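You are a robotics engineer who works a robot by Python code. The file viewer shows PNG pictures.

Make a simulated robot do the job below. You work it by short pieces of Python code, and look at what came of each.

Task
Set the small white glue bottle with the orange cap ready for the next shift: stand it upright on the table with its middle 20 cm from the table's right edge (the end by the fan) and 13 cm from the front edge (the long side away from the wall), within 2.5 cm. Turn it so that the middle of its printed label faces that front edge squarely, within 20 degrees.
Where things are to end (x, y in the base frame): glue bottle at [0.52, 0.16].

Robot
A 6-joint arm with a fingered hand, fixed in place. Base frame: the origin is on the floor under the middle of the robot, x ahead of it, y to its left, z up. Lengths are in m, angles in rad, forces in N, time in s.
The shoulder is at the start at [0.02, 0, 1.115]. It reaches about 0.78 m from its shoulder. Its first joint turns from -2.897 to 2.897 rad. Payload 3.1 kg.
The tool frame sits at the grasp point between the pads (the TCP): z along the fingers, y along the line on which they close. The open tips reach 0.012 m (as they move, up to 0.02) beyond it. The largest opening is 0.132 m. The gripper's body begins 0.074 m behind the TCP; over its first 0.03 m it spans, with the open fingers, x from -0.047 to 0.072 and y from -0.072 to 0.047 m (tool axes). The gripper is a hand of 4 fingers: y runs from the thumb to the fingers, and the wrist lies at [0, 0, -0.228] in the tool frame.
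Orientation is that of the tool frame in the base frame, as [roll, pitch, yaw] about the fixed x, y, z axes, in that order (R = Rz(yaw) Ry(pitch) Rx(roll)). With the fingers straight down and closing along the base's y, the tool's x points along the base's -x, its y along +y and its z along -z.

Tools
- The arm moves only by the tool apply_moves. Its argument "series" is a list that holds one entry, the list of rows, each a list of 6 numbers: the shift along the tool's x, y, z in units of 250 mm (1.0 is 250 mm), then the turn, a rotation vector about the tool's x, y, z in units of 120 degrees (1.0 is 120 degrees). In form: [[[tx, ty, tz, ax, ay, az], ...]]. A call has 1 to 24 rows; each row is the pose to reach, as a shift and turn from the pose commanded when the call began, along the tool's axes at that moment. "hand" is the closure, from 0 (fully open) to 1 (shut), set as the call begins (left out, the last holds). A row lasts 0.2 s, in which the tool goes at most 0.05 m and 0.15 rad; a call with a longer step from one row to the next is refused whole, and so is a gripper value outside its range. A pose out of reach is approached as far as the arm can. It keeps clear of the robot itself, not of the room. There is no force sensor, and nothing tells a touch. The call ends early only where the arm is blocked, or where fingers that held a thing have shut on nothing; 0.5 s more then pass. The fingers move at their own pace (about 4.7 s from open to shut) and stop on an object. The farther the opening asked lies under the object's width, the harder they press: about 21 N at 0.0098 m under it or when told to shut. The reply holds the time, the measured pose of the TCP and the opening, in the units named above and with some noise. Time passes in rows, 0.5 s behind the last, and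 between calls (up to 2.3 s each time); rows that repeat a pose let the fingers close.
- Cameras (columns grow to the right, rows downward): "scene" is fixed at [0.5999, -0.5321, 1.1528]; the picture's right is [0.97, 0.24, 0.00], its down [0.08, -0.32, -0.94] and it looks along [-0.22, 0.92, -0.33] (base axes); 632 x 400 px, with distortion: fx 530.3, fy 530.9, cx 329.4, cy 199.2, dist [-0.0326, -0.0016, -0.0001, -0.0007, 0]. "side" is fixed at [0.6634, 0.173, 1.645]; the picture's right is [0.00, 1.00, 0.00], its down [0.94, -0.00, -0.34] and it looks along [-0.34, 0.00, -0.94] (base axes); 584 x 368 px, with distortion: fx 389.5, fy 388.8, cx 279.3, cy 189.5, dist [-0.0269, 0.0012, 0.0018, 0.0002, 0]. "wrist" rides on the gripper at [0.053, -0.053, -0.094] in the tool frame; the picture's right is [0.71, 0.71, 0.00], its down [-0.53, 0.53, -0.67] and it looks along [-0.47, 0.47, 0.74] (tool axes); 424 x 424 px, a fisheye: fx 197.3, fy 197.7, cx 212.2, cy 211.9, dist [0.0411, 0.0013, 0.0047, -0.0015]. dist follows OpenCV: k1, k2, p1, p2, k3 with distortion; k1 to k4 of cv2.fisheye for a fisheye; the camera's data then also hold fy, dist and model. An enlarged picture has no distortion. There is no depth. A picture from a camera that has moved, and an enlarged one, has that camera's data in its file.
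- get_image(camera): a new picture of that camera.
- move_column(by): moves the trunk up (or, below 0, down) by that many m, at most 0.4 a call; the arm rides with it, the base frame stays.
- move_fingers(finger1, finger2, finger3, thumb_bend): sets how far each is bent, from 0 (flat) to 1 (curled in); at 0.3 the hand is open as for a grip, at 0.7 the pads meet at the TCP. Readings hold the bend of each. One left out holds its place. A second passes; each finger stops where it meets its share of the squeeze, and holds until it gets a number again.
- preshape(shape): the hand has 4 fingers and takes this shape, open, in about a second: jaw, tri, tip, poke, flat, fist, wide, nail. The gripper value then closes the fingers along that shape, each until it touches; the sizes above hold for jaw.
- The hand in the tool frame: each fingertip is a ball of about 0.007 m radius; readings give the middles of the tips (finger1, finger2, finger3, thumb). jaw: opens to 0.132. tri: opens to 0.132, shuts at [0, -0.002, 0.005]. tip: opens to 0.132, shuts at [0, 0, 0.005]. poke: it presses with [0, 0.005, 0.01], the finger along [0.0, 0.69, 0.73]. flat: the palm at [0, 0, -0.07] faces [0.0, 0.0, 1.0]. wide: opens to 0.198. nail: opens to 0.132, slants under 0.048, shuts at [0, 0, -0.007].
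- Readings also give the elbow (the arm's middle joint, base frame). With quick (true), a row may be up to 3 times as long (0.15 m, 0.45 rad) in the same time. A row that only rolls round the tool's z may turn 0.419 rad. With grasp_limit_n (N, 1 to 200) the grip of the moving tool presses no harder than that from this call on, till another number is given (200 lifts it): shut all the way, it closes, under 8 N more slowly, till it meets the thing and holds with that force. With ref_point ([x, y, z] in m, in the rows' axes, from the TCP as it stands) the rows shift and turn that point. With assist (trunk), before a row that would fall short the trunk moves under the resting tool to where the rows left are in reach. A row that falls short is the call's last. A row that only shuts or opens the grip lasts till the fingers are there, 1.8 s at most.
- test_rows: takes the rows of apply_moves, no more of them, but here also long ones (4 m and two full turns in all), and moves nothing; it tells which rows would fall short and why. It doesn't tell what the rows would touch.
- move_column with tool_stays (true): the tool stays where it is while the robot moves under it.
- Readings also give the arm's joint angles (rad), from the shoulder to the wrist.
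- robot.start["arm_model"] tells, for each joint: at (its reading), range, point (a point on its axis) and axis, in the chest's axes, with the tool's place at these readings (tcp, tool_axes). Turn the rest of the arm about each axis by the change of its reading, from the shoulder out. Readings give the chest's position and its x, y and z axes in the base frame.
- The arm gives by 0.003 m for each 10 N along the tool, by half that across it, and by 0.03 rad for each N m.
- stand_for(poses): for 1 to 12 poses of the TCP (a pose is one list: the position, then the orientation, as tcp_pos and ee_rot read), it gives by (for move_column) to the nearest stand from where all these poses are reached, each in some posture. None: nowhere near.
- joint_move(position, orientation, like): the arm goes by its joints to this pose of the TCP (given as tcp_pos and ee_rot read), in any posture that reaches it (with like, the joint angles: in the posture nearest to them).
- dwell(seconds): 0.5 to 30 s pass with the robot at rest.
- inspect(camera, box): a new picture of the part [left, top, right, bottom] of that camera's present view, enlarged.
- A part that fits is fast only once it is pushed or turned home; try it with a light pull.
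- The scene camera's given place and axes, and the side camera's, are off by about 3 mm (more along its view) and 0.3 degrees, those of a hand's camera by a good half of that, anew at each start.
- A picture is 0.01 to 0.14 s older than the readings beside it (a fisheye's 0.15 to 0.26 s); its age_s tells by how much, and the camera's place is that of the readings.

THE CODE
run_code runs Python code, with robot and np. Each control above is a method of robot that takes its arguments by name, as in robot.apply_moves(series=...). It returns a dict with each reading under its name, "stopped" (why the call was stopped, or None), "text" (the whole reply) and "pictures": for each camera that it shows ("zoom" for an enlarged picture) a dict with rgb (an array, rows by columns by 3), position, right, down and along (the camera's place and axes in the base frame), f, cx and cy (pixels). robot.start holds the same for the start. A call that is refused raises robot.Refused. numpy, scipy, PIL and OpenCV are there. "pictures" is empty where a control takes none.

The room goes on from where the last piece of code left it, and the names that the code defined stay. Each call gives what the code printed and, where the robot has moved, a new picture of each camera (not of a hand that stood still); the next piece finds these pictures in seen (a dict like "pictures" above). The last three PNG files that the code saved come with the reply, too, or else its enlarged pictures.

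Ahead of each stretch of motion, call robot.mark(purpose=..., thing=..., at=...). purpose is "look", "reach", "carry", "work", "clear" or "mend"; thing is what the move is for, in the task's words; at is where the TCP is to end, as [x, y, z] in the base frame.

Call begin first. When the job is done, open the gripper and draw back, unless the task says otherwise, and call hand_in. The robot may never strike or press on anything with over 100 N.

Request:
begin()

```text
The code runs in /workdir/runs/start0.
t: 0.0
tcp_pos: [0.1579, 0.2916, 1.0416]
ee_rot: [-3.139, 0.001, -3.14]
opening: 0.1318
shape: jaw
bend: [0.3, 0.3, 0.3, 0.3]
fingertips: [[0.0725, 0.0002, 0.005], [-0.0004, 0.0721, 0.0049], [-0.0723, -0.0001, 0.0057], [0.0001, -0.0729, 0.0052]]
joint angles: [-1.127, 0.145, 0.0, 1.969, 0.0, 1.028, -0.443]
elbow: [0.0516, 0.0646, 1.3813]
trunk travel left (down, up): [-0.24, 0.145]
chest position: [0.0008, 0.0029, 1.1157]
chest axes: [[1.0, 0.0, -0.0004], [0.0, 1.0, -0.0014], [0.0004, 0.0014, 1.0]]
at 0 s; pictures: scene, wrist, side
```

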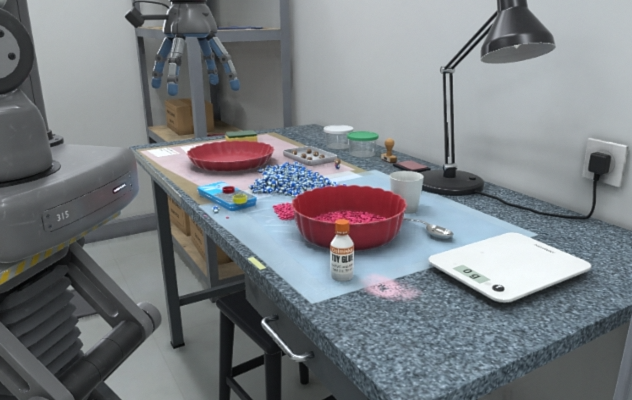

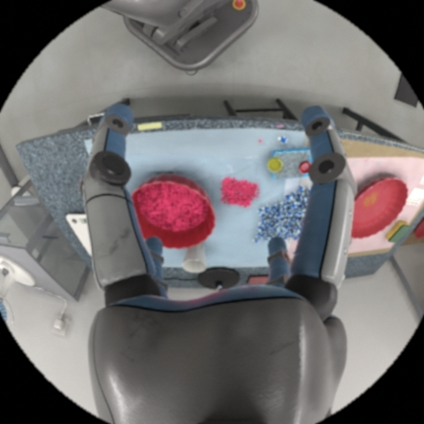

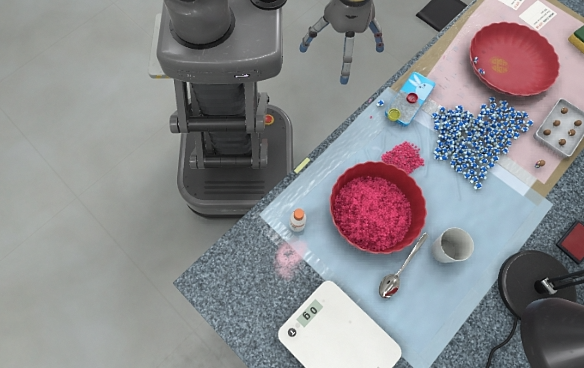

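```python
import numpy as np, cv2
from PIL import Image
s=robot.start
print(s.keys())
for k,v in s['pictures'].items():
    print(k,{a:(b if a!='rgb' else b.shape) for a,b in v.items()})
print(s['arm_model'])
for k in ['scene','side','wrist']:
    im=Image.fromarray(s['pictures'][k]['rgb']); im.resize((im.width*2,im.height*2),Image.LANCZOS).save(k+'.png')
```

```text
dict_keys(['stopped', 'text', 't', 'tcp_pos', 'ee_rot', 'opening', 'shape', 'bend', 'fingertips', 'joint angles', 'elbow', 'trunk travel left (down, up)', 'chest position', 'chest axes', 'pictures', 'arm_model'])
scene {'position': array([ 0.5999, -0.5321,  1.1528]), 'right': array([0.9718, 0.2358, 0.    ]), 'down': array([ 0.078 , -0.3213, -0.9438]), 'along': array([-0.2225,  0.9171, -0.3306]), 'f': 530.3, 'cx': 329.4, 'cy': 199.2, 'fy': 530.9, 'dist': array([-0.0326, -0.0016, -0.0001, -0.0007,  0.    ]), 'model': 'radial', 'age_s': 0.05, 'rgb': (400, 632, 3)}
wrist {'position': array([0.1054, 0.239 , 1.1366]), 'right': array([-7.067e-01,  7.075e-01, -6.000e-04]), 'down': array([0.5269, 0.5268, 0.6671]), 'along': array([ 0.4723,  0.471 , -0.745 ]), 'f': 197.3, 'cx': 212.2, 'cy': 211.9, 'fy': 197.7, 'dist': array([ 0.0411,  0.0013,  0.0047, -0.0015]), 'model': 'fisheye', 'age_s': 0.226, 'rgb': (424, 424, 3)}
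side {'position': array([0.6634, 0.173 , 1.645 ]), 'right': array([0.0026, 1.    , 0.    ]), 'down': array([ 0.9408, -0.0025, -0.339 ]), 'along': array([-3.390e-01,  9.000e-04, -9.408e-01]), 'f': 389.5, 'cx': 279.3, 'cy': 189.5, 'fy': 388.8, 'dist': array([-0.0269,  0.0012,  0.0018,  0.0002,  0.    ]), 'model': 'radial', 'age_s': 0.035, 'rgb': (368, 584, 3)}
{'at': [-1.12766, 0.14399, 0.0, 1.96943, 0.00017, 1.02782, -0.44331], 'range': [[-2.86234, 2.86234], [-1.46608, 2.05949], [0.0, 0.0], [0.03491, 2.56563], [-2.86234, 2.86234], [-2.00713, 2.00713], [-3.00197, 3.00197]], 'point': [[0.0196, -0.0013, -0.1504], [0.0195, -0.0016, 0.0007], [0.0246, 0.009, 0.0823], [0.0506, 0.0637, 0.2678], [0.0898, 0.1463, 0.2521], [0.1573, 0.2887, 0.1574], [0.1574, 0.2888, 0.0874]], 'axis': [[0.0004, 0.0014, -1.0], [-0.9034, 0.4288, 0.0002], [0.0, 0.0, 0.0], [-0.9034, 0.4288, 0.0002], [0.3674, 0.7743, -0.5151], [-0.9034, 0.4289, 0.0003], [0.0005, 0.0018, -1.0]], 'slides': [False, False, False, False, False, False, False], 'tcp': [0.1575, 0.2891, -0.0705], 'tool_axes': [[-1.0, 0.0, -0.0005], [0.0, 1.0, 0.0018], [0.0005, 0.0018, -1.0]]}
at 0 s; pictures: scene.png, side.png, wrist.png
```

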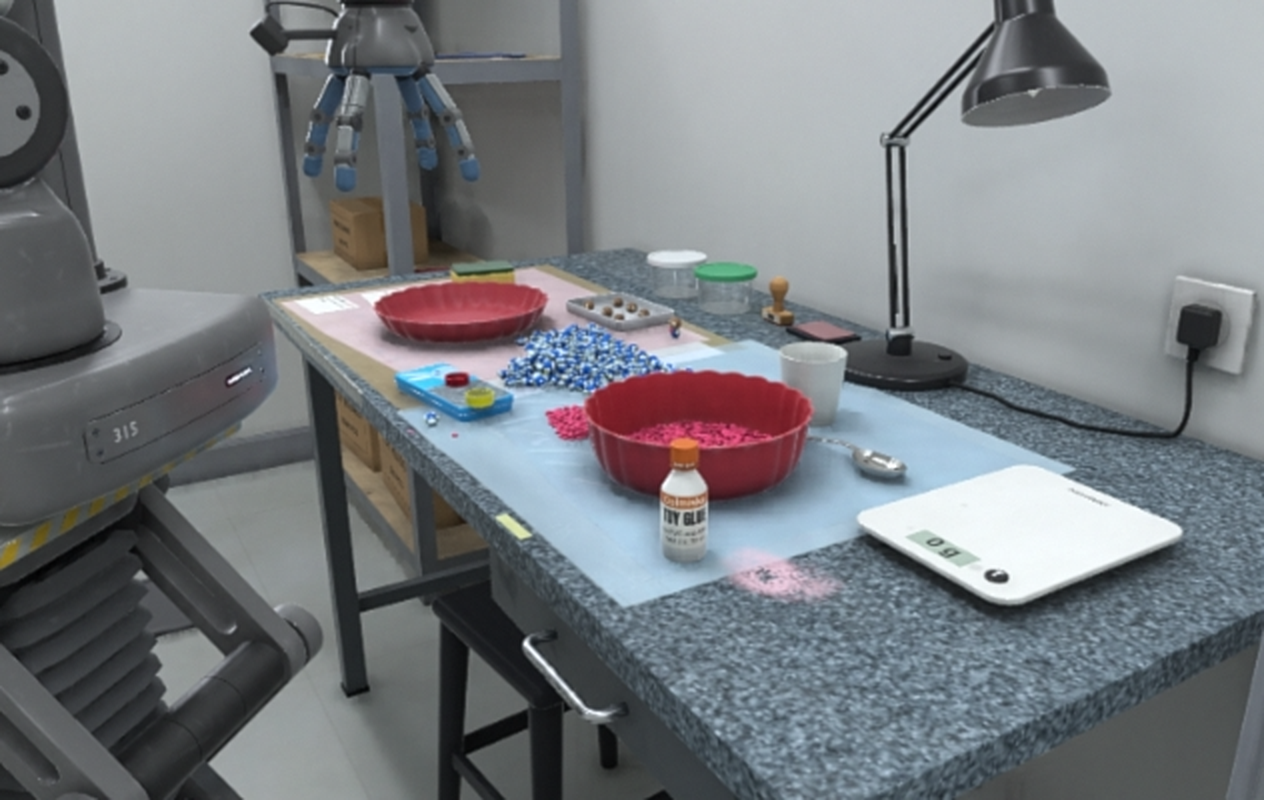

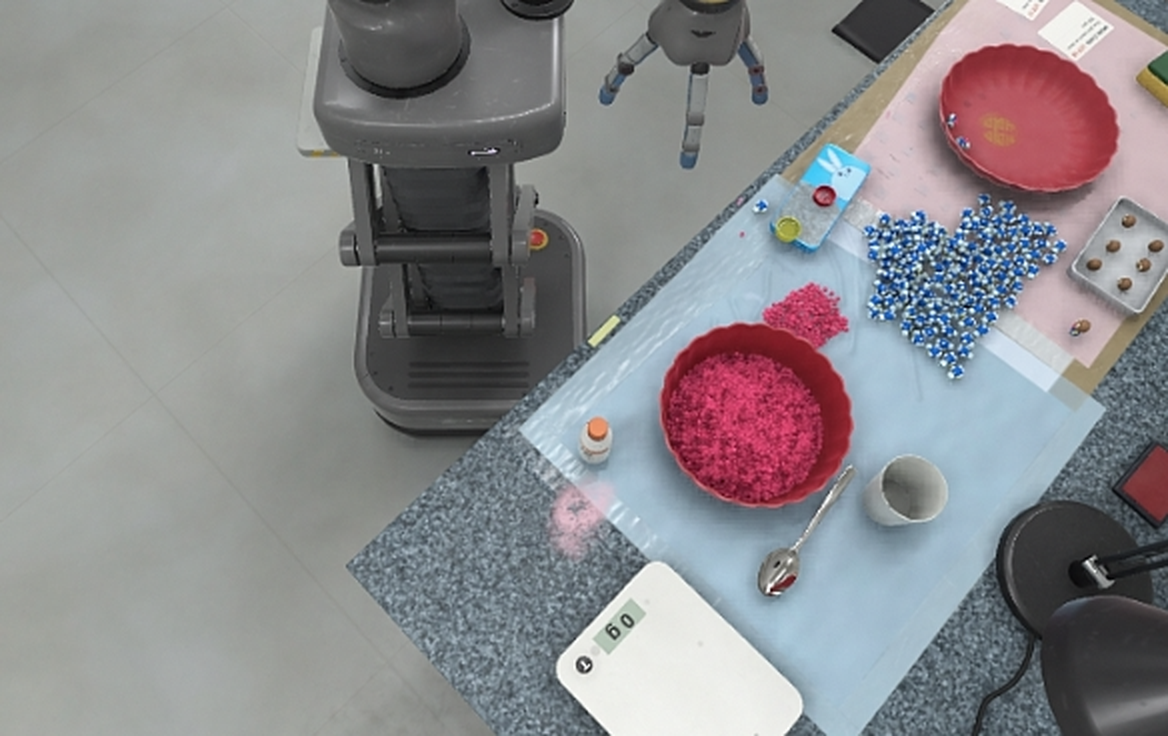

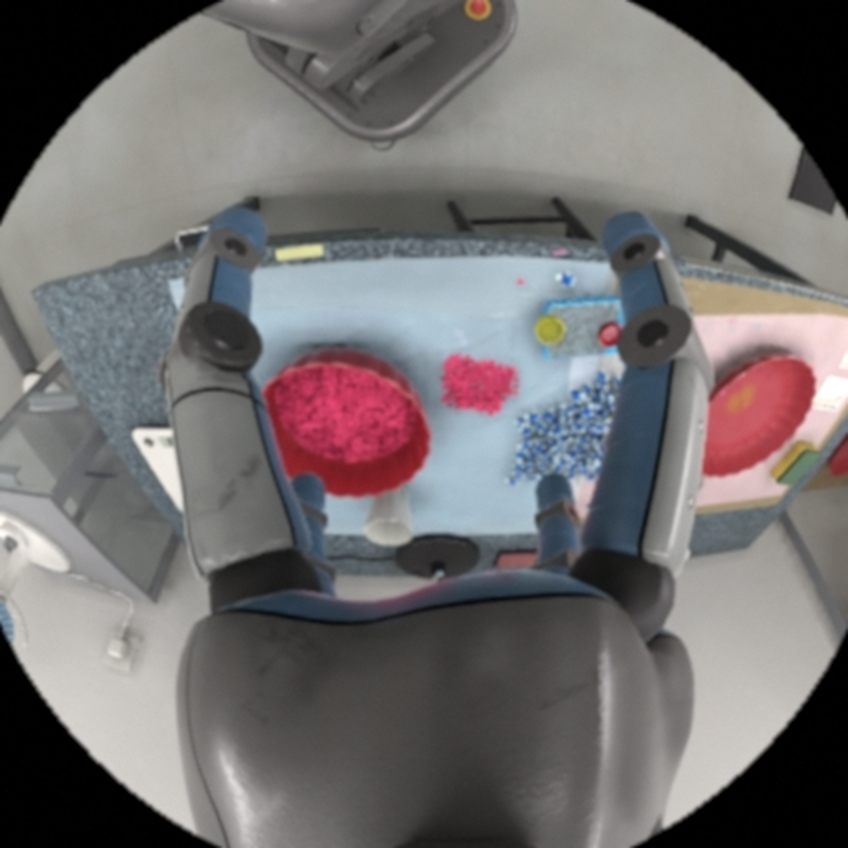

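```python
z1=robot.inspect(camera='scene',box=[302,210,382,290])['pictures']['zoom']
z2=robot.inspect(camera='side',box=[268,190,328,250])['pictures']['zoom']
z3=robot.inspect(camera='side',box=[160,160,380,368])['pictures']['zoom']
for z in (z1,z2,z3): print({a:(b if a!='rgb' else b.shape) for a,b in z.items()})
```

```text
{'position': array([ 0.5999, -0.5321,  1.1528]), 'right': array([0.9718, 0.2358, 0.    ]), 'down': array([ 0.078 , -0.3213, -0.9438]), 'along': array([-0.2225,  0.9171, -0.3306]), 'f': 2621.0, 'cx': 253.4, 'cy': -53.3, 'age_s': 0.05, 'rgb': (396, 632, 3)}
{'position': array([0.6634, 0.173 , 1.645 ]), 'right': array([0.0026, 1.    , 0.    ]), 'down': array([ 0.9408, -0.0025, -0.339 ]), 'along': array([-3.390e-01,  9.000e-04, -9.408e-01]), 'f': 2411.3, 'cx': 175.9, 'cy': -3.3, 'age_s': 0.035, 'rgb': (372, 584, 3)}
{'position': array([0.6634, 0.173 , 1.645 ]), 'right': array([0.0026, 1.    , 0.    ]), 'down': array([ 0.9408, -0.0025, -0.339 ]), 'along': array([-3.390e-01,  9.000e-04, -9.408e-01]), 'f': 692.1, 'cx': 308.7, 'cy': 52.7, 'age_s': 0.035, 'rgb': (372, 584, 3)}
at 0 s; pictures: 002_zoom.png, 003_zoom.png, 004_zoom.png
```

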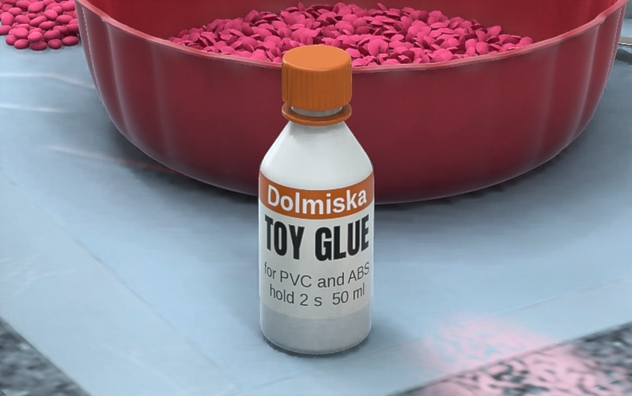

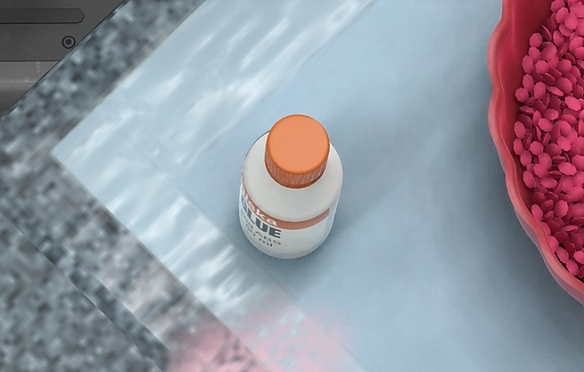

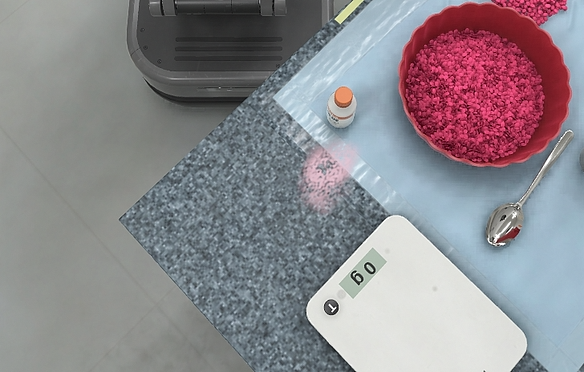

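```python
def ray(c,u,v):
    if 'dist' in c and c.get('model')=='fisheye':
        K=np.array([[c['f'],0,c['cx']],[0,c['fy'],c['cy']],[0,0,1]])
        p=cv2.fisheye.undistortPoints(np.array([[[u,v]]],float),K,np.array(c['dist'],float))[0,0]
    elif 'dist' in c:
        K=np.array([[c['f'],0,c['cx']],[0,c['fy'],c['cy']],[0,0,1]])
        p=cv2.undistortPoints(np.array([[[u,v]]],float),K,np.array(c['dist'],float))[0,0]
    else:
        p=[(u-c['cx'])/c['f'],(v-c['cy'])/c['f']]
    d=c['along']+p[0]*c['right']+p[1]*c['down']
    return np.array(c['position']),d/np.linalg.norm(d)
def proj(c,P):
    P=np.atleast_2d(P)-c['position']
    q=np.c_[P@c['right'],P@c['down'],P@c['along']]
    if 'dist' in c:
        K=np.array([[c['f'],0,c['cx']],[0,c['fy'],c['cy']],[0,0,1]])
        if c['model']=='fisheye':
            return cv2.fisheye.projectPoints(q[None].astype(float),np.zeros(3),np.zeros(3),K,np.array(c['dist'],float))[0].reshape(-1,2)
        return cv2.projectPoints(q.astype(float),np.zeros(3),np.zeros(3),K,np.array(c['dist'],float))[0].reshape(-1,2)
    return np.c_[c['cx']+c['f']*q[:,0]/q[:,2],c['cy']+c['f']*q[:,1]/q[:,2]]
def tri(*rs):
    A=np.zeros((3,3));b=np.zeros(3)
    for o,d in rs:
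        M=np.eye(3)-np.outer(d,d);A+=M;b+=M@o
    P=np.linalg.solve(A,b)
    return P,[round(float(np.linalg.norm(np.cross(P-o,d))),4) for o,d in rs]
def onz(r,z):
    o,d=r;return o+d*(z-o[2])/d[2]
sc=s['pictures']['scene'];sd=s['pictures']['side'];wr=s['pictures']['wrist']
print('cap top',tri(ray(z1,317,57),ray(z2,297.5,144)))
print('sheet corner',tri(ray(sc,312,302.7),ray(z2,52,153)))
print('scale button',tri(ray(sc,498,287.7),ray(z3,331,307)))
print('yellow cap',tri(ray(sc,239.5,197),ray(sd,393.5,114),ray(wr,274.5,164)))
print('red cap',tri(ray(sc,228,188),ray(sd,412,97.5),ray(wr,305,166.5)))
print('tape',tri(ray(sc,257,263),ray(sd,302,165),ray(wr,149.5,126)))
print('table corner',tri(ray(z3,119,220),ray(wr,16.5,145.5)))
```

```text
cap top (array([0.43489174, 0.21568771, 0.84925793]), [0.0042, 0.0042])
sheet corner (array([0.40989688, 0.12654211, 0.7531715 ]), [0.004, 0.004])
scale button (array([0.67375746, 0.19886283, 0.77247797]), [0.0048, 0.0048])
yellow cap (array([0.15073631, 0.46594298, 0.77962679]), [0.008, 0.0033, 0.0055])
red cap (array([0.10120934, 0.51875769, 0.7793675 ]), [0.0075, 0.0031, 0.0057])
tape (array([0.27974392, 0.23168293, 0.75026059]), [0.0074, 0.0036, 0.0043])
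table corner (array([ 0.5643227 , -0.06856696,  0.74195322]), [0.0002, 0.0002])
at 0 s; pictures: none, as the robot has not moved
```

```python
z4=robot.inspect(camera='scene',box=[290,280,480,400])['pictures']['zoom']
z5=robot.inspect(camera='side',box=[250,70,450,240])['pictures']['zoom']
z6=robot.inspect(camera='scene',box=[180,170,340,290])['pictures']['zoom']
for zt in (0.745,0.75,0.755):
    C=onz(ray(z3,119,220),zt);F=onz(ray(z3,335,14),zt);Rr=onz(ray(z3,254,371),zt);F2=onz(ray(sd,475,0),zt)
    print(zt,C,F,F2,Rr)
    e=(F2-C)/np.linalg.norm(F2-C);r=(Rr-C)/np.linalg.norm(Rr-C)
    print(np.degrees(np.arctan2(e[1],e[0])),np.degrees(np.arctan2(*(F-C)[1::-1])),np.degrees(np.arctan2(r[1],r[0])),C+0.2*e+0.13*r)
```

```text
0.745 [ 0.56458231 -0.06793757  0.745     ] [0.28116955 0.21111498 0.745     ] [-0.27299295  0.76937517  0.745     ] [0.74010733 0.10793606 0.745     ]
135.00898052543084 135.44414563470457 45.056840737919885 [0.51497143 0.16547665 0.745     ]
0.75 [ 0.56513129 -0.06659903  0.75      ] [0.28329305 0.21090323 0.75      ] [-0.26779077  0.76606197  0.75      ] [0.73968117 0.10829752 0.75      ]
135.00898052543084 135.44414563470457 45.056840737919885 [0.51552041 0.16681519 0.75      ]
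0.755 [ 0.56568028 -0.06526049  0.755     ] [0.28541655 0.21069148 0.755     ] [-0.26258859  0.76274878  0.755     ] [0.73925502 0.10865899 0.755     ]
135.00898052543084 135.44414563470457 45.056840737919885 [0.5160694  0.16815373 0.755     ]
at 0 s; pictures: 005_zoom.png, 006_zoom.png, 007_zoom.png
```

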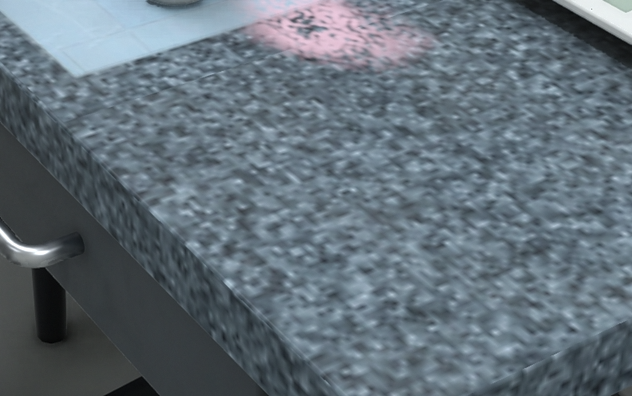

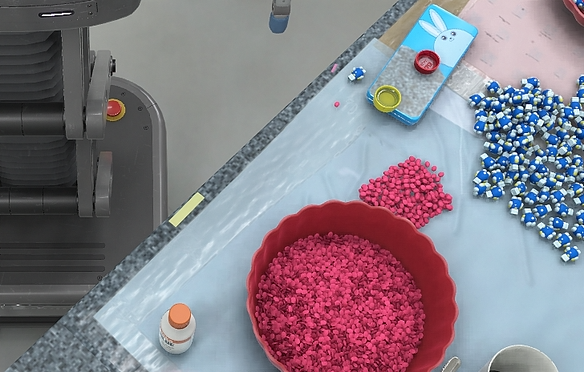

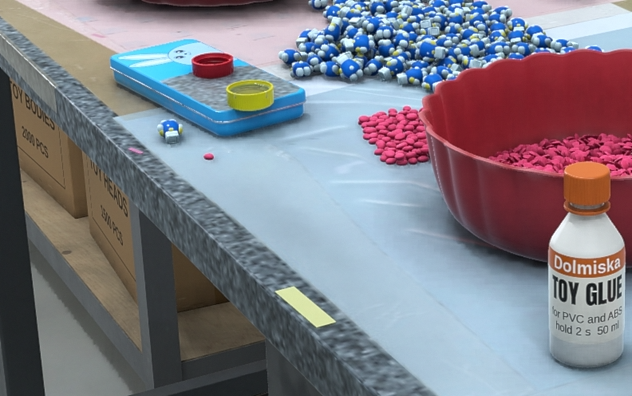

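```python
from scipy.optimize import least_squares
from PIL import ImageDraw
# bowl rim
pts_sd=[(247,300),(262,245),(300,210),(345,201),(400,215),(440,258),(457,305),(448,355),(262,350)]
pts_sc=[(292,202),(406,205),(345,185.5),(320,218),(370,220),(310,191),(385,192)]
def res(p):
    out=[]
    for c,pp in((z5,pts_sd),(sc,pts_sc)):
        t=np.linspace(0,2*np.pi,1500)
        uv=proj(c,np.c_[p[0]+p[3]*np.cos(t),p[1]+p[3]*np.sin(t),0*t+p[2]])
        for q in pp: out.append(np.min(np.linalg.norm(uv-q,axis=1)))
    return out
r_=least_squares(res,[0.42,0.39,0.82,0.11]);print('bowl',r_.x,np.round(r_.fun,1))
B=np.array([0.435,0.2157])
def hz(c,u,v,xy):
    o,d=ray(c,u,v);t=(xy-o[:2])@d[:2]/(d[:2]@d[:2]);return o+t*d
for nm,a,b in[('cap',(283,62),(352,62)),('shoulder',(259,173),(374,174)),('bottom',(260,332),(371,332))]:
    A=hz(z1,*a,B);Bq=hz(z1,*b,B);print(nm,(A+Bq)/2,np.linalg.norm(A-Bq))
print('side only',onz(ray(z2,297.5,144),0.848))
print(proj(sd,[0.52,0.16,0.75]),proj(sc,[0.52,0.16,0.75]))
# camera check against fingertips
from scipy.spatial.transform import Rotation as Ro
R0=Ro.from_euler('xyz',s['ee_rot']).as_matrix()
tips=np.array(s['fingertips'])@R0.T+np.array(s['tcp_pos'])
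z7=robot.inspect(camera='scene',box=[140,30,250,105])['pictures']['zoom']
z8=robot.inspect(camera='side',box=[285,20,400,95])['pictures']['zoom']
z9=robot.inspect(camera='scene',box=[350,262,435,315])['pictures']['zoom']
def over(c,P,name,k=2):
    im=Image.fromarray(c['rgb']);im=im.resize((im.width*k,im.height*k),Image.LANCZOS);d=ImageDraw.Draw(im)
    for u,v in (proj(c,P)+.5)*k: d.ellipse([u-2,v-2,u+2,v+2],fill=(0,255,0))
    im.save(name)
over(z7,tips,'a.png');over(z8,tips,'b.png');over(z9,[[0.52,0.16,0.75]],'c.png')
print(z7['f'],z8['f'],proj(z7,tips),proj(z8,tips))
```

```text
bowl [0.40633749 0.39379167 0.81663154 0.10819932] [0.7 0.8 1.8 1.9 2.6 1.7 0.8 0.3 0.4 3.8 3.1 1.2 2.7 1.4 2.8 1.9]
cap [0.43902778 0.21640872 0.84629132] 0.02167869928042564
shoulder [0.43907265 0.21612604 0.80812932] 0.036673098240988085
bottom [0.4391925  0.21616297 0.75164398] 0.03619036445511254
side only [0.43014769 0.2154205  0.848     ]
[[273.45607555 263.07428935]] [[387.02181091 301.42644445]]
2764.4 1891.2 [[ 89.67905815 293.36961077]
 [391.12813665 273.91806364]
 [499.45675384 308.97680653]
 [174.40841328 330.90151256]] [[270.74096011   1.70176947]
 [463.8401772  147.85518306]
 [290.99413167 303.97827544]
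 [ 95.2235328  147.96652046]]
at 0 s; pictures: a.png, b.png, c.png
```

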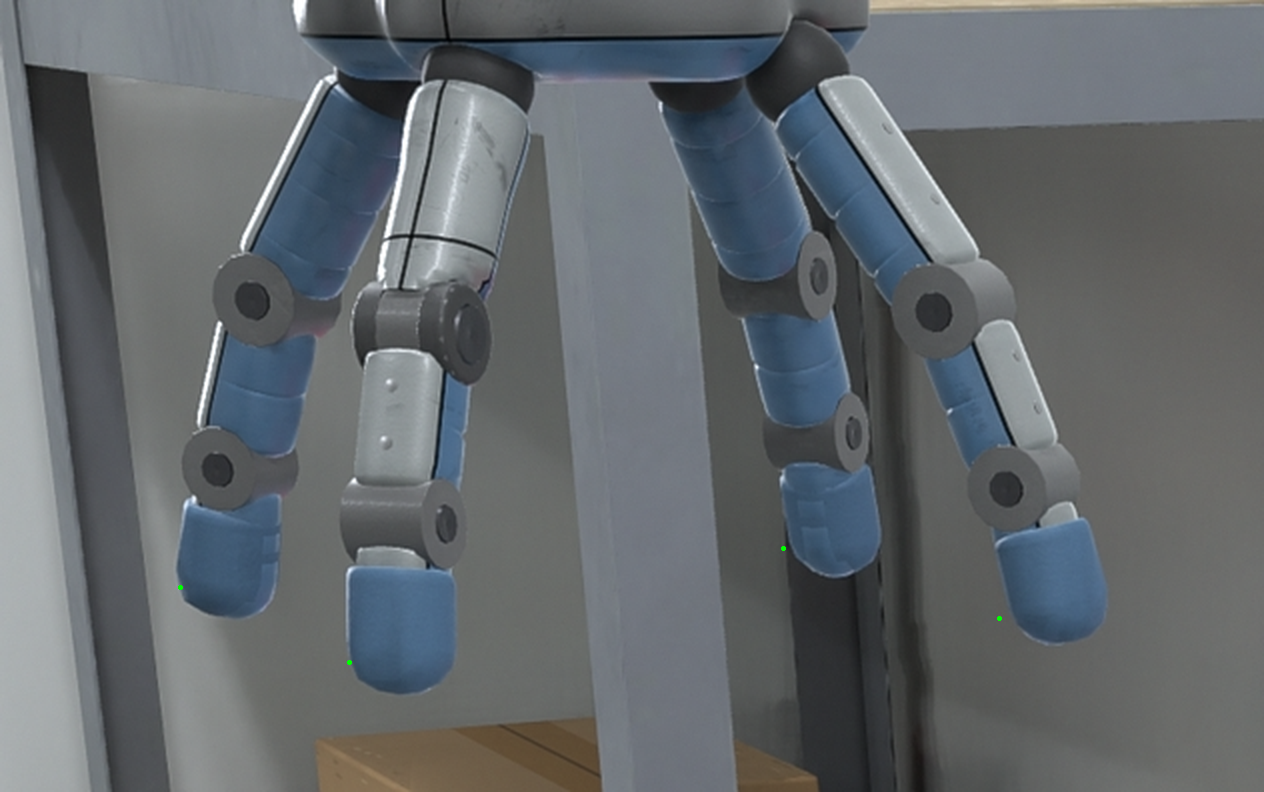

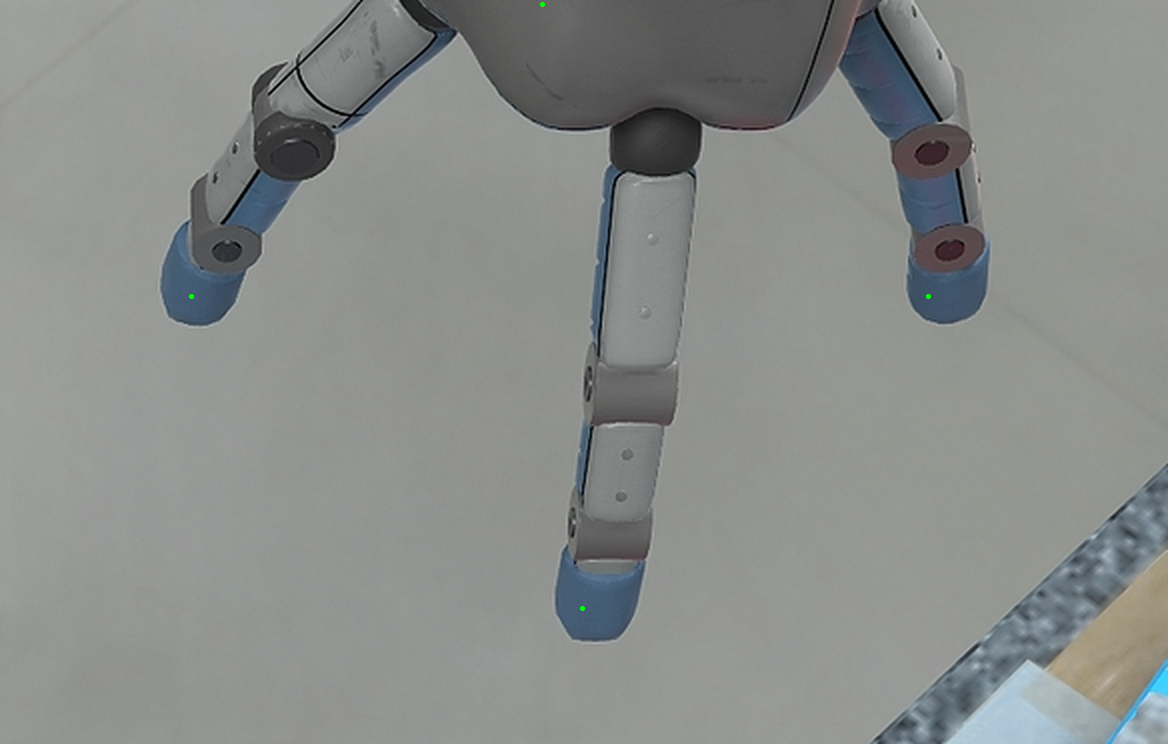

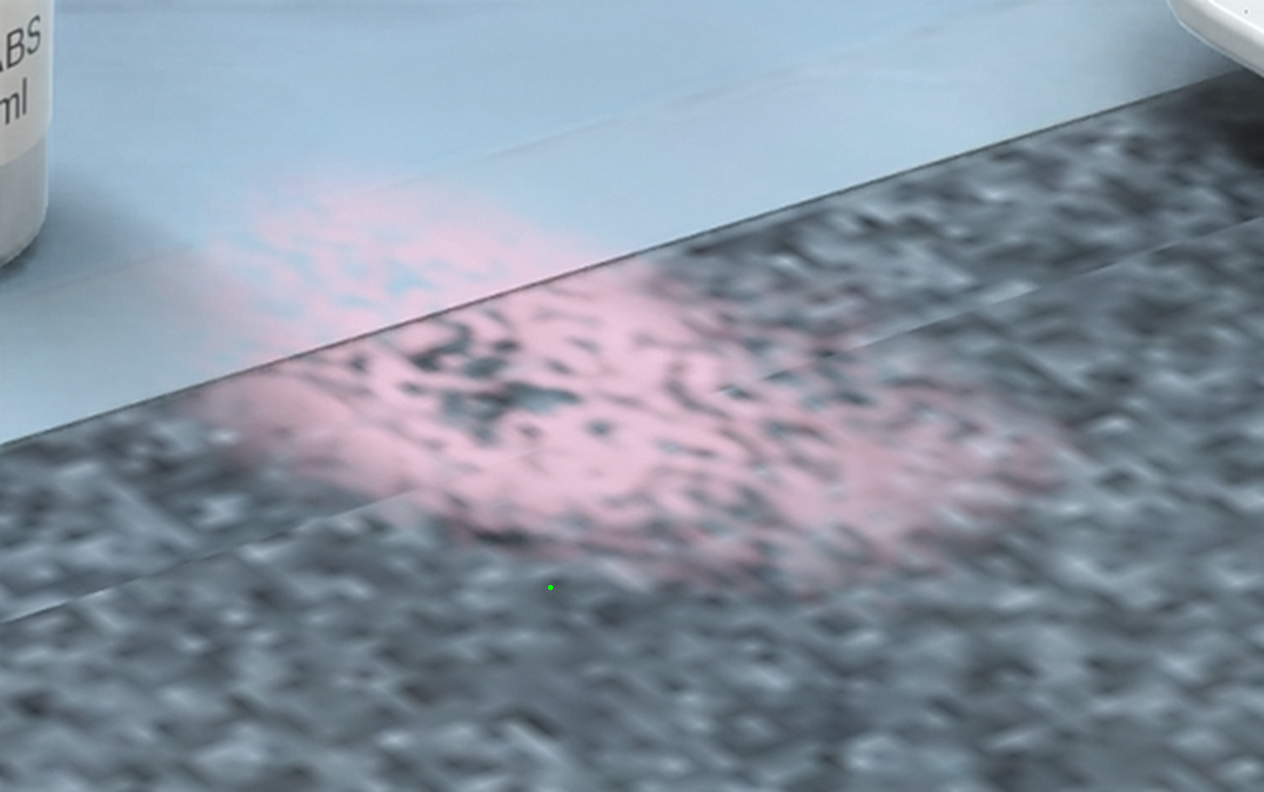

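```python
Rdown=np.diag([-1.,1,-1])
def Ry(deg): return Ro.from_euler('z',deg,degrees=True).as_matrix()@Rdown
cmdP=np.array(s['tcp_pos']);cmdR=Ry(0)
def rows_for(poses):
    return [list(map(float,np.r_[cmdR.T@(P-cmdP)/0.25,Ro.from_matrix(cmdR.T@R).as_rotvec()/np.radians(120)])) for P,R in poses]
def go(poses,**kw):
    global cmdP,cmdR
    r=robot.apply_moves(series=[rows_for(poses)],**kw)
    cmdP,cmdR=np.array(poses[-1][0]),poses[-1][1]
    print(r['text']);return r
def ease(n): 
    t=np.arange(1,n+1)/n;return t*t*(3-2*t)
def bez(ps,t):
    ps=[np.array(p,float) for p in ps]
    while len(ps)>1: ps=[a*(1-t)+b*t for a,b in zip(ps,ps[1:])]
    return ps[0]
B=np.array([0.431,0.212])
A=np.r_[B,0.88]
poses=[(bez([cmdP,np.r_[B,0.99],A],t),Ry(-37*t)) for t in ease(15)]
print(np.round(np.linalg.norm(np.diff([cmdP]+[p for p,_ in poses],axis=0),axis=1),3))
t=robot.test_rows(series=[rows_for(poses+[(np.r_[B,0.79],Ry(-37)),(np.r_[0.518,0.162,0.79],Ry(-96)),(np.r_[0.518,0.162,0.95],Ry(-96))])])
print(t['text'])
```

```text
[0.007 0.02  0.03  0.036 0.039 0.039 0.037 0.033 0.028 0.023 0.019 0.016
 0.012 0.008 0.003]
every row is in reach
fingertips at the last pose, as now bent (base frame): [[0.526, 0.233, 0.947], [0.59, 0.154, 0.947], [0.51, 0.09, 0.947], [0.445, 0.169, 0.947]]
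at 0 s; pictures: scene, wrist, side
```

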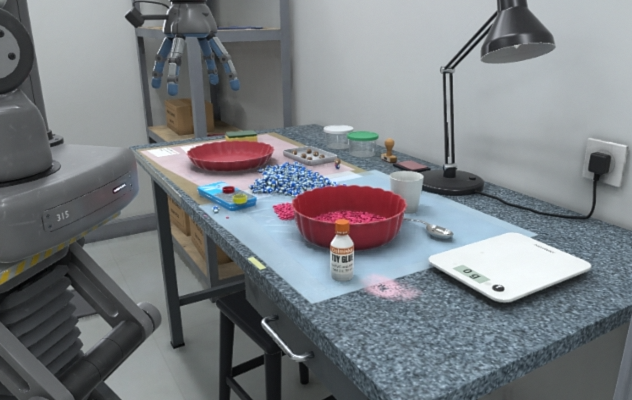

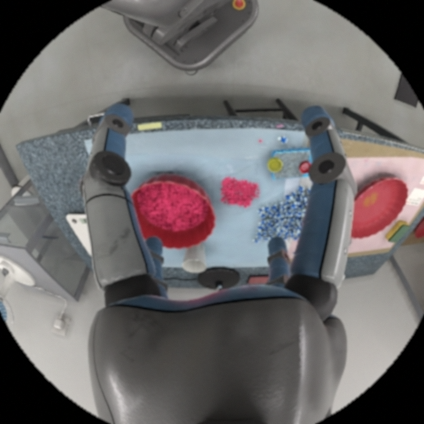

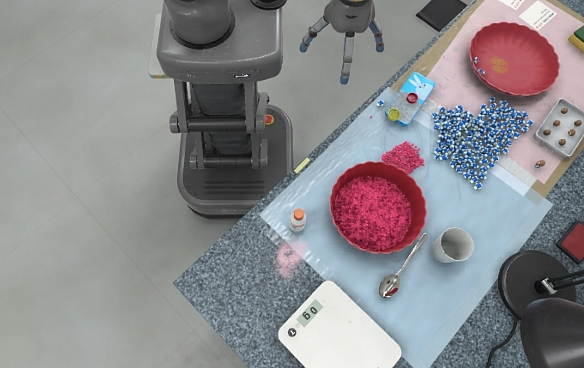

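```python
robot.mark(purpose='reach',thing='glue bottle',at=[0.431,0.212,0.793])
r=go(poses,hand=0.48)
def tipsof(r):
    return np.array(r['fingertips'])@Ro.from_euler('xyz',r['ee_rot']).as_matrix().T+np.array(r['tcp_pos'])
za=robot.inspect(camera='scene',box=[292,160,392,285])['pictures']['zoom']
zb=robot.inspect(camera='wrist',box=[132,110,292,270])['pictures']['zoom']
over(za,np.r_[tipsof(r),[np.r_[B,0.848]]],'a.png');over(zb,np.r_[tipsof(r),[np.r_[B,0.848]],[np.r_[B,0.75]]],'b.png')
```

```text
t: 4.0
tcp_pos: [0.4311, 0.211, 0.8823]
ee_rot: [-3.137, 0.003, 2.502]
opening: 0.068
shape: jaw
bend: [0.49, 0.49, 0.49, 0.49]
fingertips: [[0.0409, -0.0001, 0.0045], [0.0002, 0.0403, 0.0064], [-0.0408, -0.0003, 0.0061], [0.0001, -0.0413, 0.005]]
joint angles: [-0.475, 0.887, 0.0, 1.396, -0.005, 0.857, -0.452]
elbow: [0.227, 0.1078, 1.2641]
joints allow a turn about the tool's z of: [3.316, -2.443]
trunk travel left (down, up): [-0.24, 0.145]
chest position: [0.0016, 0.0024, 1.1144]
chest axes: [[1.0, 0.0, -0.0013], [0.0, 1.0, -0.0013], [0.0013, 0.0013, 1.0]]
at 4 s; pictures: scene, wrist, side, a.png, b.png
```

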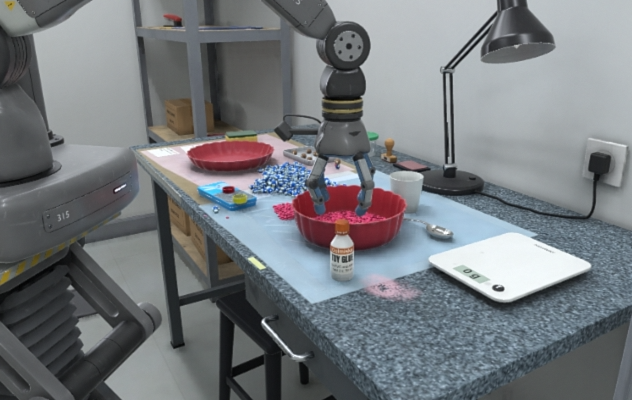

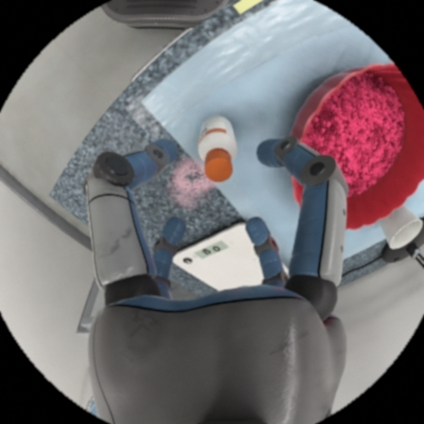

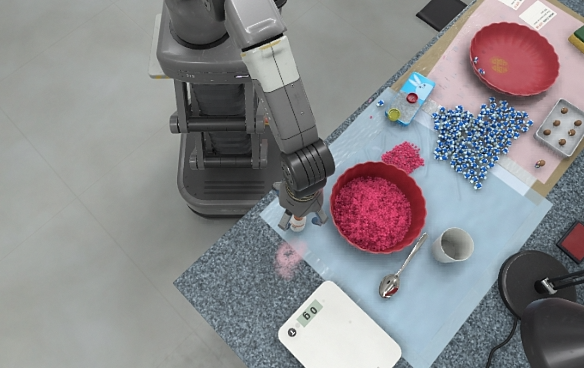

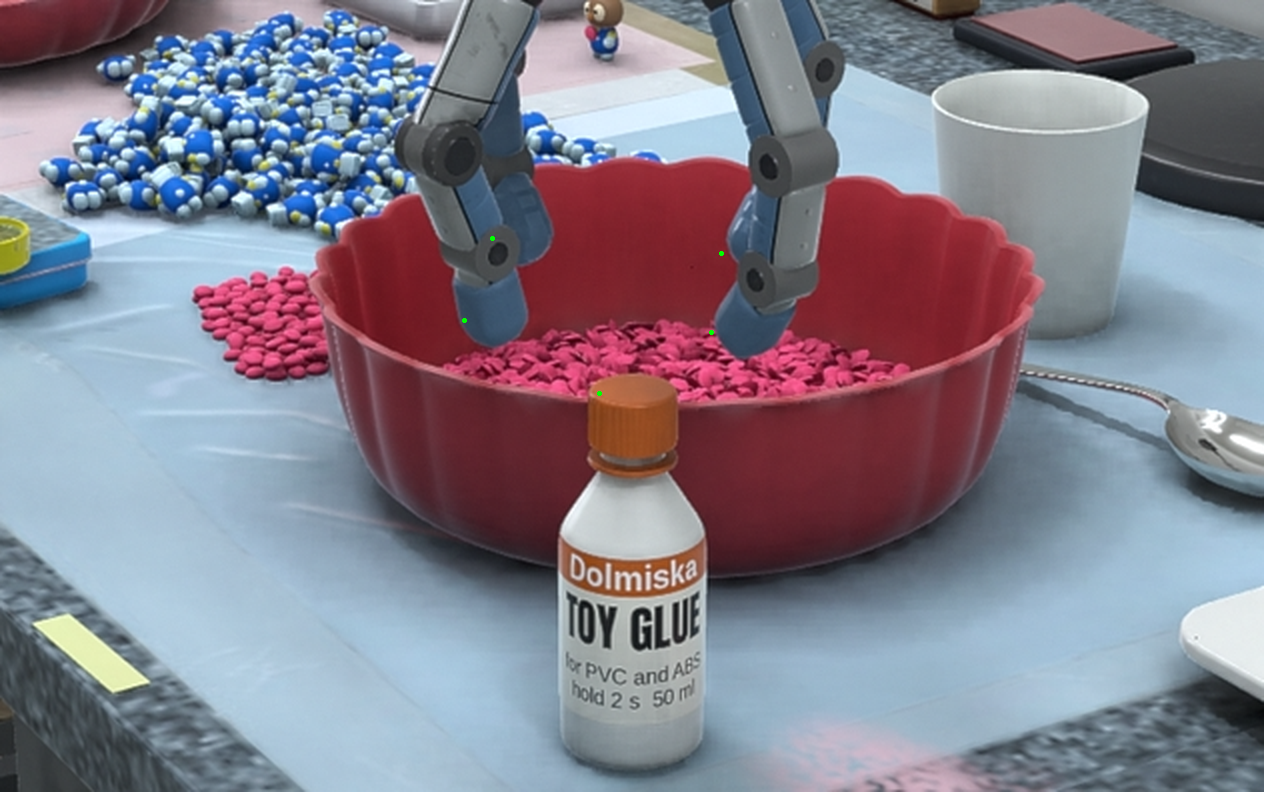

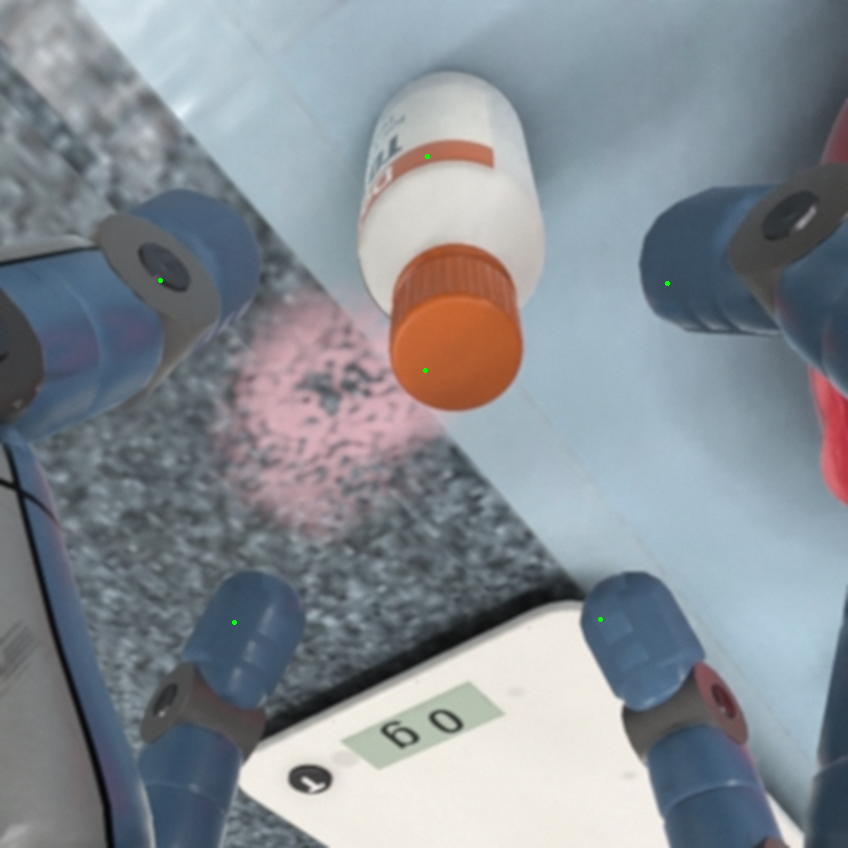

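```python
G=np.r_[B,0.792];P0=cmdP.copy()
r=go([(P0+(G-P0)*t,Ry(-37)) for t in ease(6)])
r=go([(G,Ry(-37))],hand=1.0,grasp_limit_n=10)
za=robot.inspect(camera='scene',box=[292,190,392,290])['pictures']['zoom']
zb=robot.inspect(camera='wrist',box=[122,120,302,300])['pictures']['zoom']
```

```text
t: 5.5
tcp_pos: [0.4313, 0.2126, 0.7943]
ee_rot: [-3.137, 0.003, 2.502]
opening: 0.068
shape: jaw
bend: [0.49, 0.49, 0.49, 0.49]
fingertips: [[0.0409, -0.0001, 0.0045], [0.0002, 0.0403, 0.0064], [-0.0408, -0.0003, 0.0061], [0.0001, -0.0413, 0.005]]
joint angles: [-0.476, 1.108, 0.0, 1.33, -0.005, 0.705, -0.449]
elbow: [0.2529, 0.1184, 1.2077]
joints allow a turn about the tool's z of: [3.316, -2.443]
trunk travel left (down, up): [-0.24, 0.145]
chest position: [0.0018, 0.0025, 1.1144]
chest axes: [[1.0, 0.0, -0.0014], [0.0, 1.0, -0.0014], [0.0014, 0.0014, 1.0]]
t: 7.6
tcp_pos: [0.4312, 0.2123, 0.7943]
ee_rot: [-3.137, 0.003, 2.502]
opening: 0.0298
shape: jaw
bend: [0.61, 0.61, 0.61, 0.6]
fingertips: [[0.0224, -0.0002, 0.0059], [-0.0001, 0.0217, 0.0045], [-0.0213, 0.0001, 0.0055], [-0.001, -0.0206, 0.0052]]
joint angles: [-0.476, 1.107, 0.0, 1.332, -0.005, 0.703, -0.45]
elbow: [0.2524, 0.1194, 1.205]
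joints allow a turn about the tool's z of: [3.316, -2.443]
trunk travel left (down, up): [-0.24, 0.145]
chest position: [0.0017, 0.0025, 1.1144]
chest axes: [[1.0, 0.0, -0.0014], [0.0, 1.0, -0.0014], [0.0014, 0.0014, 1.0]]
at 8 s; pictures: scene, wrist, side, 019_zoom.png, 020_zoom.png
```

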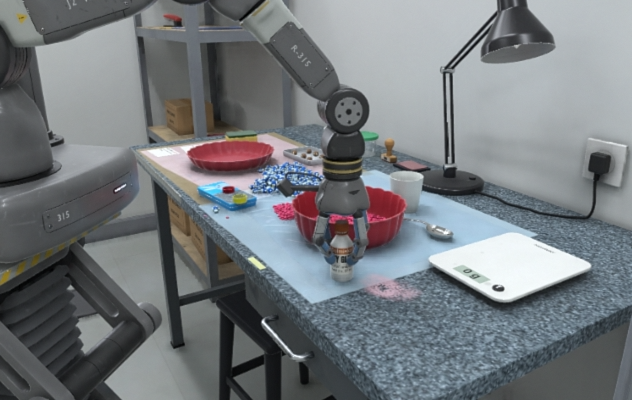

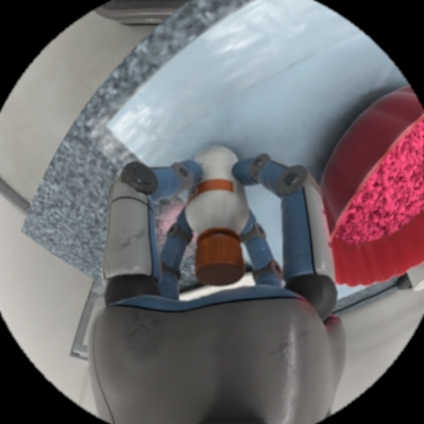

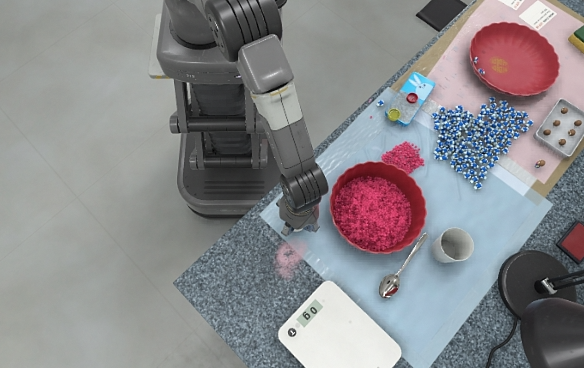

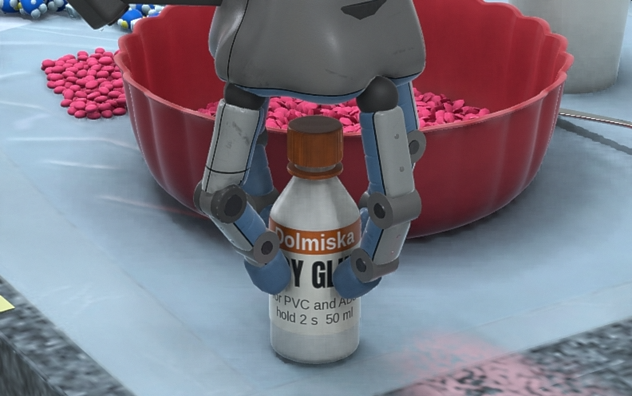

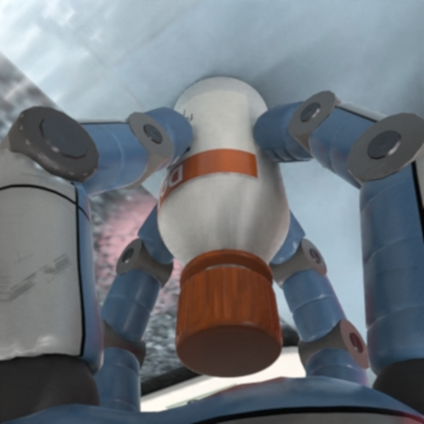

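```python
T=np.array([0.518,0.162,0.7905])
robot.mark(purpose='carry',thing='glue bottle',at=T.tolist())
def ss(x): x=np.clip(x,0,1);return x*x*(3-2*x)
n=18;poses=[]
for i in range(1,n+1):
    h=ss((i-1.5)/12.5)
    z=G[2]+0.03*ss(i/5)-(0.03+G[2]-T[2])*ss((i-10)/8)
    poses.append((np.r_[G[:2]+(T[:2]-G[:2])*h,z],Ry(-37-58.5*h)))
r=go(poses)
za=robot.inspect(camera='scene',box=[342,215,442,320])['pictures']['zoom']
zb=robot.inspect(camera='wrist',box=[122,120,302,300])['pictures']['zoom']
```

```text
t: 11.6
tcp_pos: [0.5173, 0.1608, 0.7941]
ee_rot: [3.139, 0.0, 1.477]
opening: 0.0303
shape: jaw
bend: [0.61, 0.61, 0.61, 0.6]
fingertips: [[0.0226, 0.0, 0.0057], [-0.0001, 0.0217, 0.0045], [-0.0213, 0.0001, 0.0055], [-0.001, -0.0206, 0.0052]]
joint angles: [-0.312, 1.354, 0.0, 0.791, 0.0, 0.995, 0.408]
elbow: [0.2803, 0.0841, 1.1433]
joints allow a turn about the tool's z of: [2.618, -3.316]
trunk travel left (down, up): [-0.24, 0.145]
chest position: [0.0017, 0.0021, 1.1144]
chest axes: [[1.0, 0.0, -0.0013], [0.0, 1.0, -0.001], [0.0013, 0.001, 1.0]]
at 12 s; pictures: scene, wrist, side, 023_zoom.png, 024_zoom.png
```

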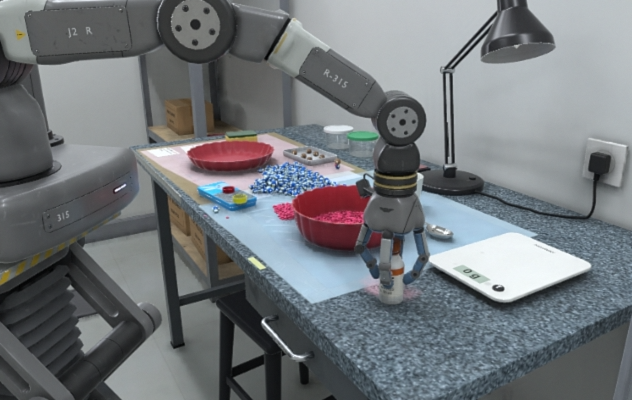

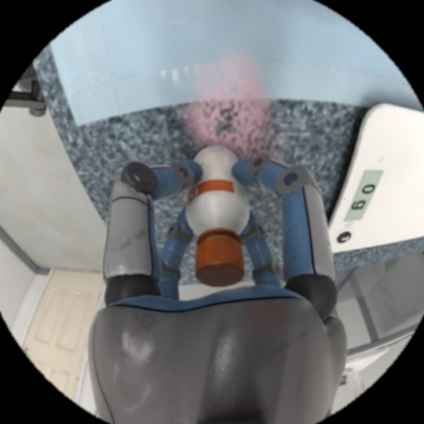

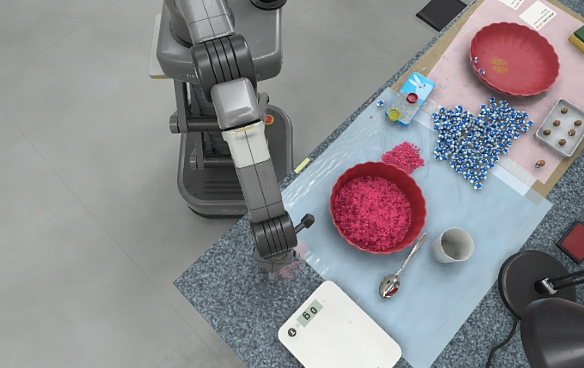

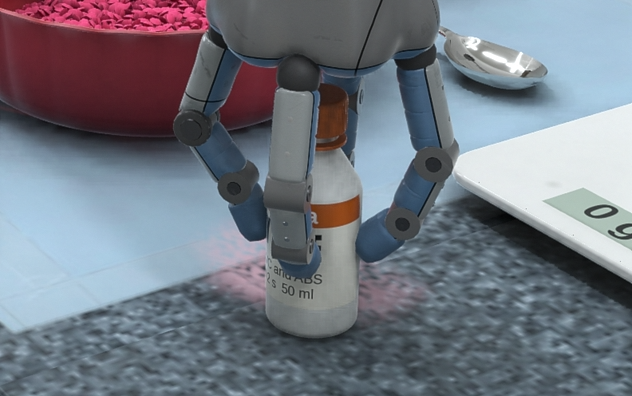

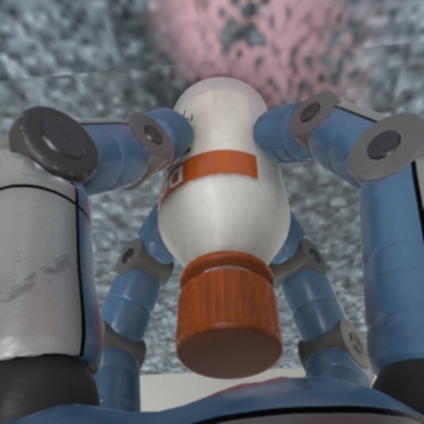

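```python
E=np.array([0.455,0.15,0.97])
robot.mark(purpose='clear',thing='glue bottle',at=E.tolist())
Rf=cmdR.copy()
r=go([(T,Rf)],hand=0.48)
assert r['opening']>0.06
U=T+[0,0,0.075]
poses=[]
for t in ease(10):
    d=t*0.205
    poses.append((T+[0,0,d] if d<0.075 else bez([U,U+[0,0,0.065],E],(d-0.075)/0.13),Rf))
r=go(poses)
za=robot.inspect(camera='scene',box=[352,235,432,315])['pictures']['zoom']
zb=robot.inspect(camera='side',box=[245,232,305,292])['pictures']['zoom']
zc=robot.inspect(camera='wrist',box=[220,100,330,210])['pictures']['zoom']
```

```text
t: 12.7
tcp_pos: [0.5153, 0.1625, 0.7924]
ee_rot: [3.141, 0.002, 1.477]
opening: 0.0681
shape: jaw
bend: [0.49, 0.49, 0.5, 0.49]
fingertips: [[0.041, 0.0008, 0.006], [-0.0001, 0.0414, 0.0048], [-0.0403, 0.0006, 0.0054], [0.0004, -0.0409, 0.0051]]
joint angles: [-0.312, 1.356, 0.0, 0.792, 0.0, 0.993, 0.408]
elbow: [0.2831, 0.0861, 1.1401]
joints allow a turn about the tool's z of: [2.618, -3.316]
trunk travel left (down, up): [-0.24, 0.145]
chest position: [0.0019, 0.0023, 1.1144]
chest axes: [[1.0, 0.0, -0.0016], [0.0, 1.0, -0.0012], [0.0016, 0.0012, 1.0]]
t: 15.1
tcp_pos: [0.4558, 0.1496, 0.972]
ee_rot: [3.139, 0.0, 1.477]
opening: 0.0681
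shape: jaw
bend: [0.49, 0.49, 0.49, 0.49]
fingertips: [[0.041, 0.0008, 0.006], [-0.0001, 0.0414, 0.0048], [-0.0413, -0.0004, 0.0055], [0.0004, -0.0409, 0.0051]]
joint angles: [-0.33, 0.716, 0.0, 1.353, 0.0, 1.07, 0.426]
elbow: [0.2168, 0.0655, 1.3012]
joints allow a turn about the tool's z of: [2.443, -3.316]
trunk travel left (down, up): [-0.24, 0.145]
chest position: [0.0015, 0.0022, 1.1144]
chest axes: [[1.0, 0.0, -0.0012], [0.0, 1.0, -0.0011], [0.0012, 0.0011, 1.0]]
at 15 s; pictures: scene, wrist, side, 028_zoom.png, 029_zoom.png, 030_zoom.png
```

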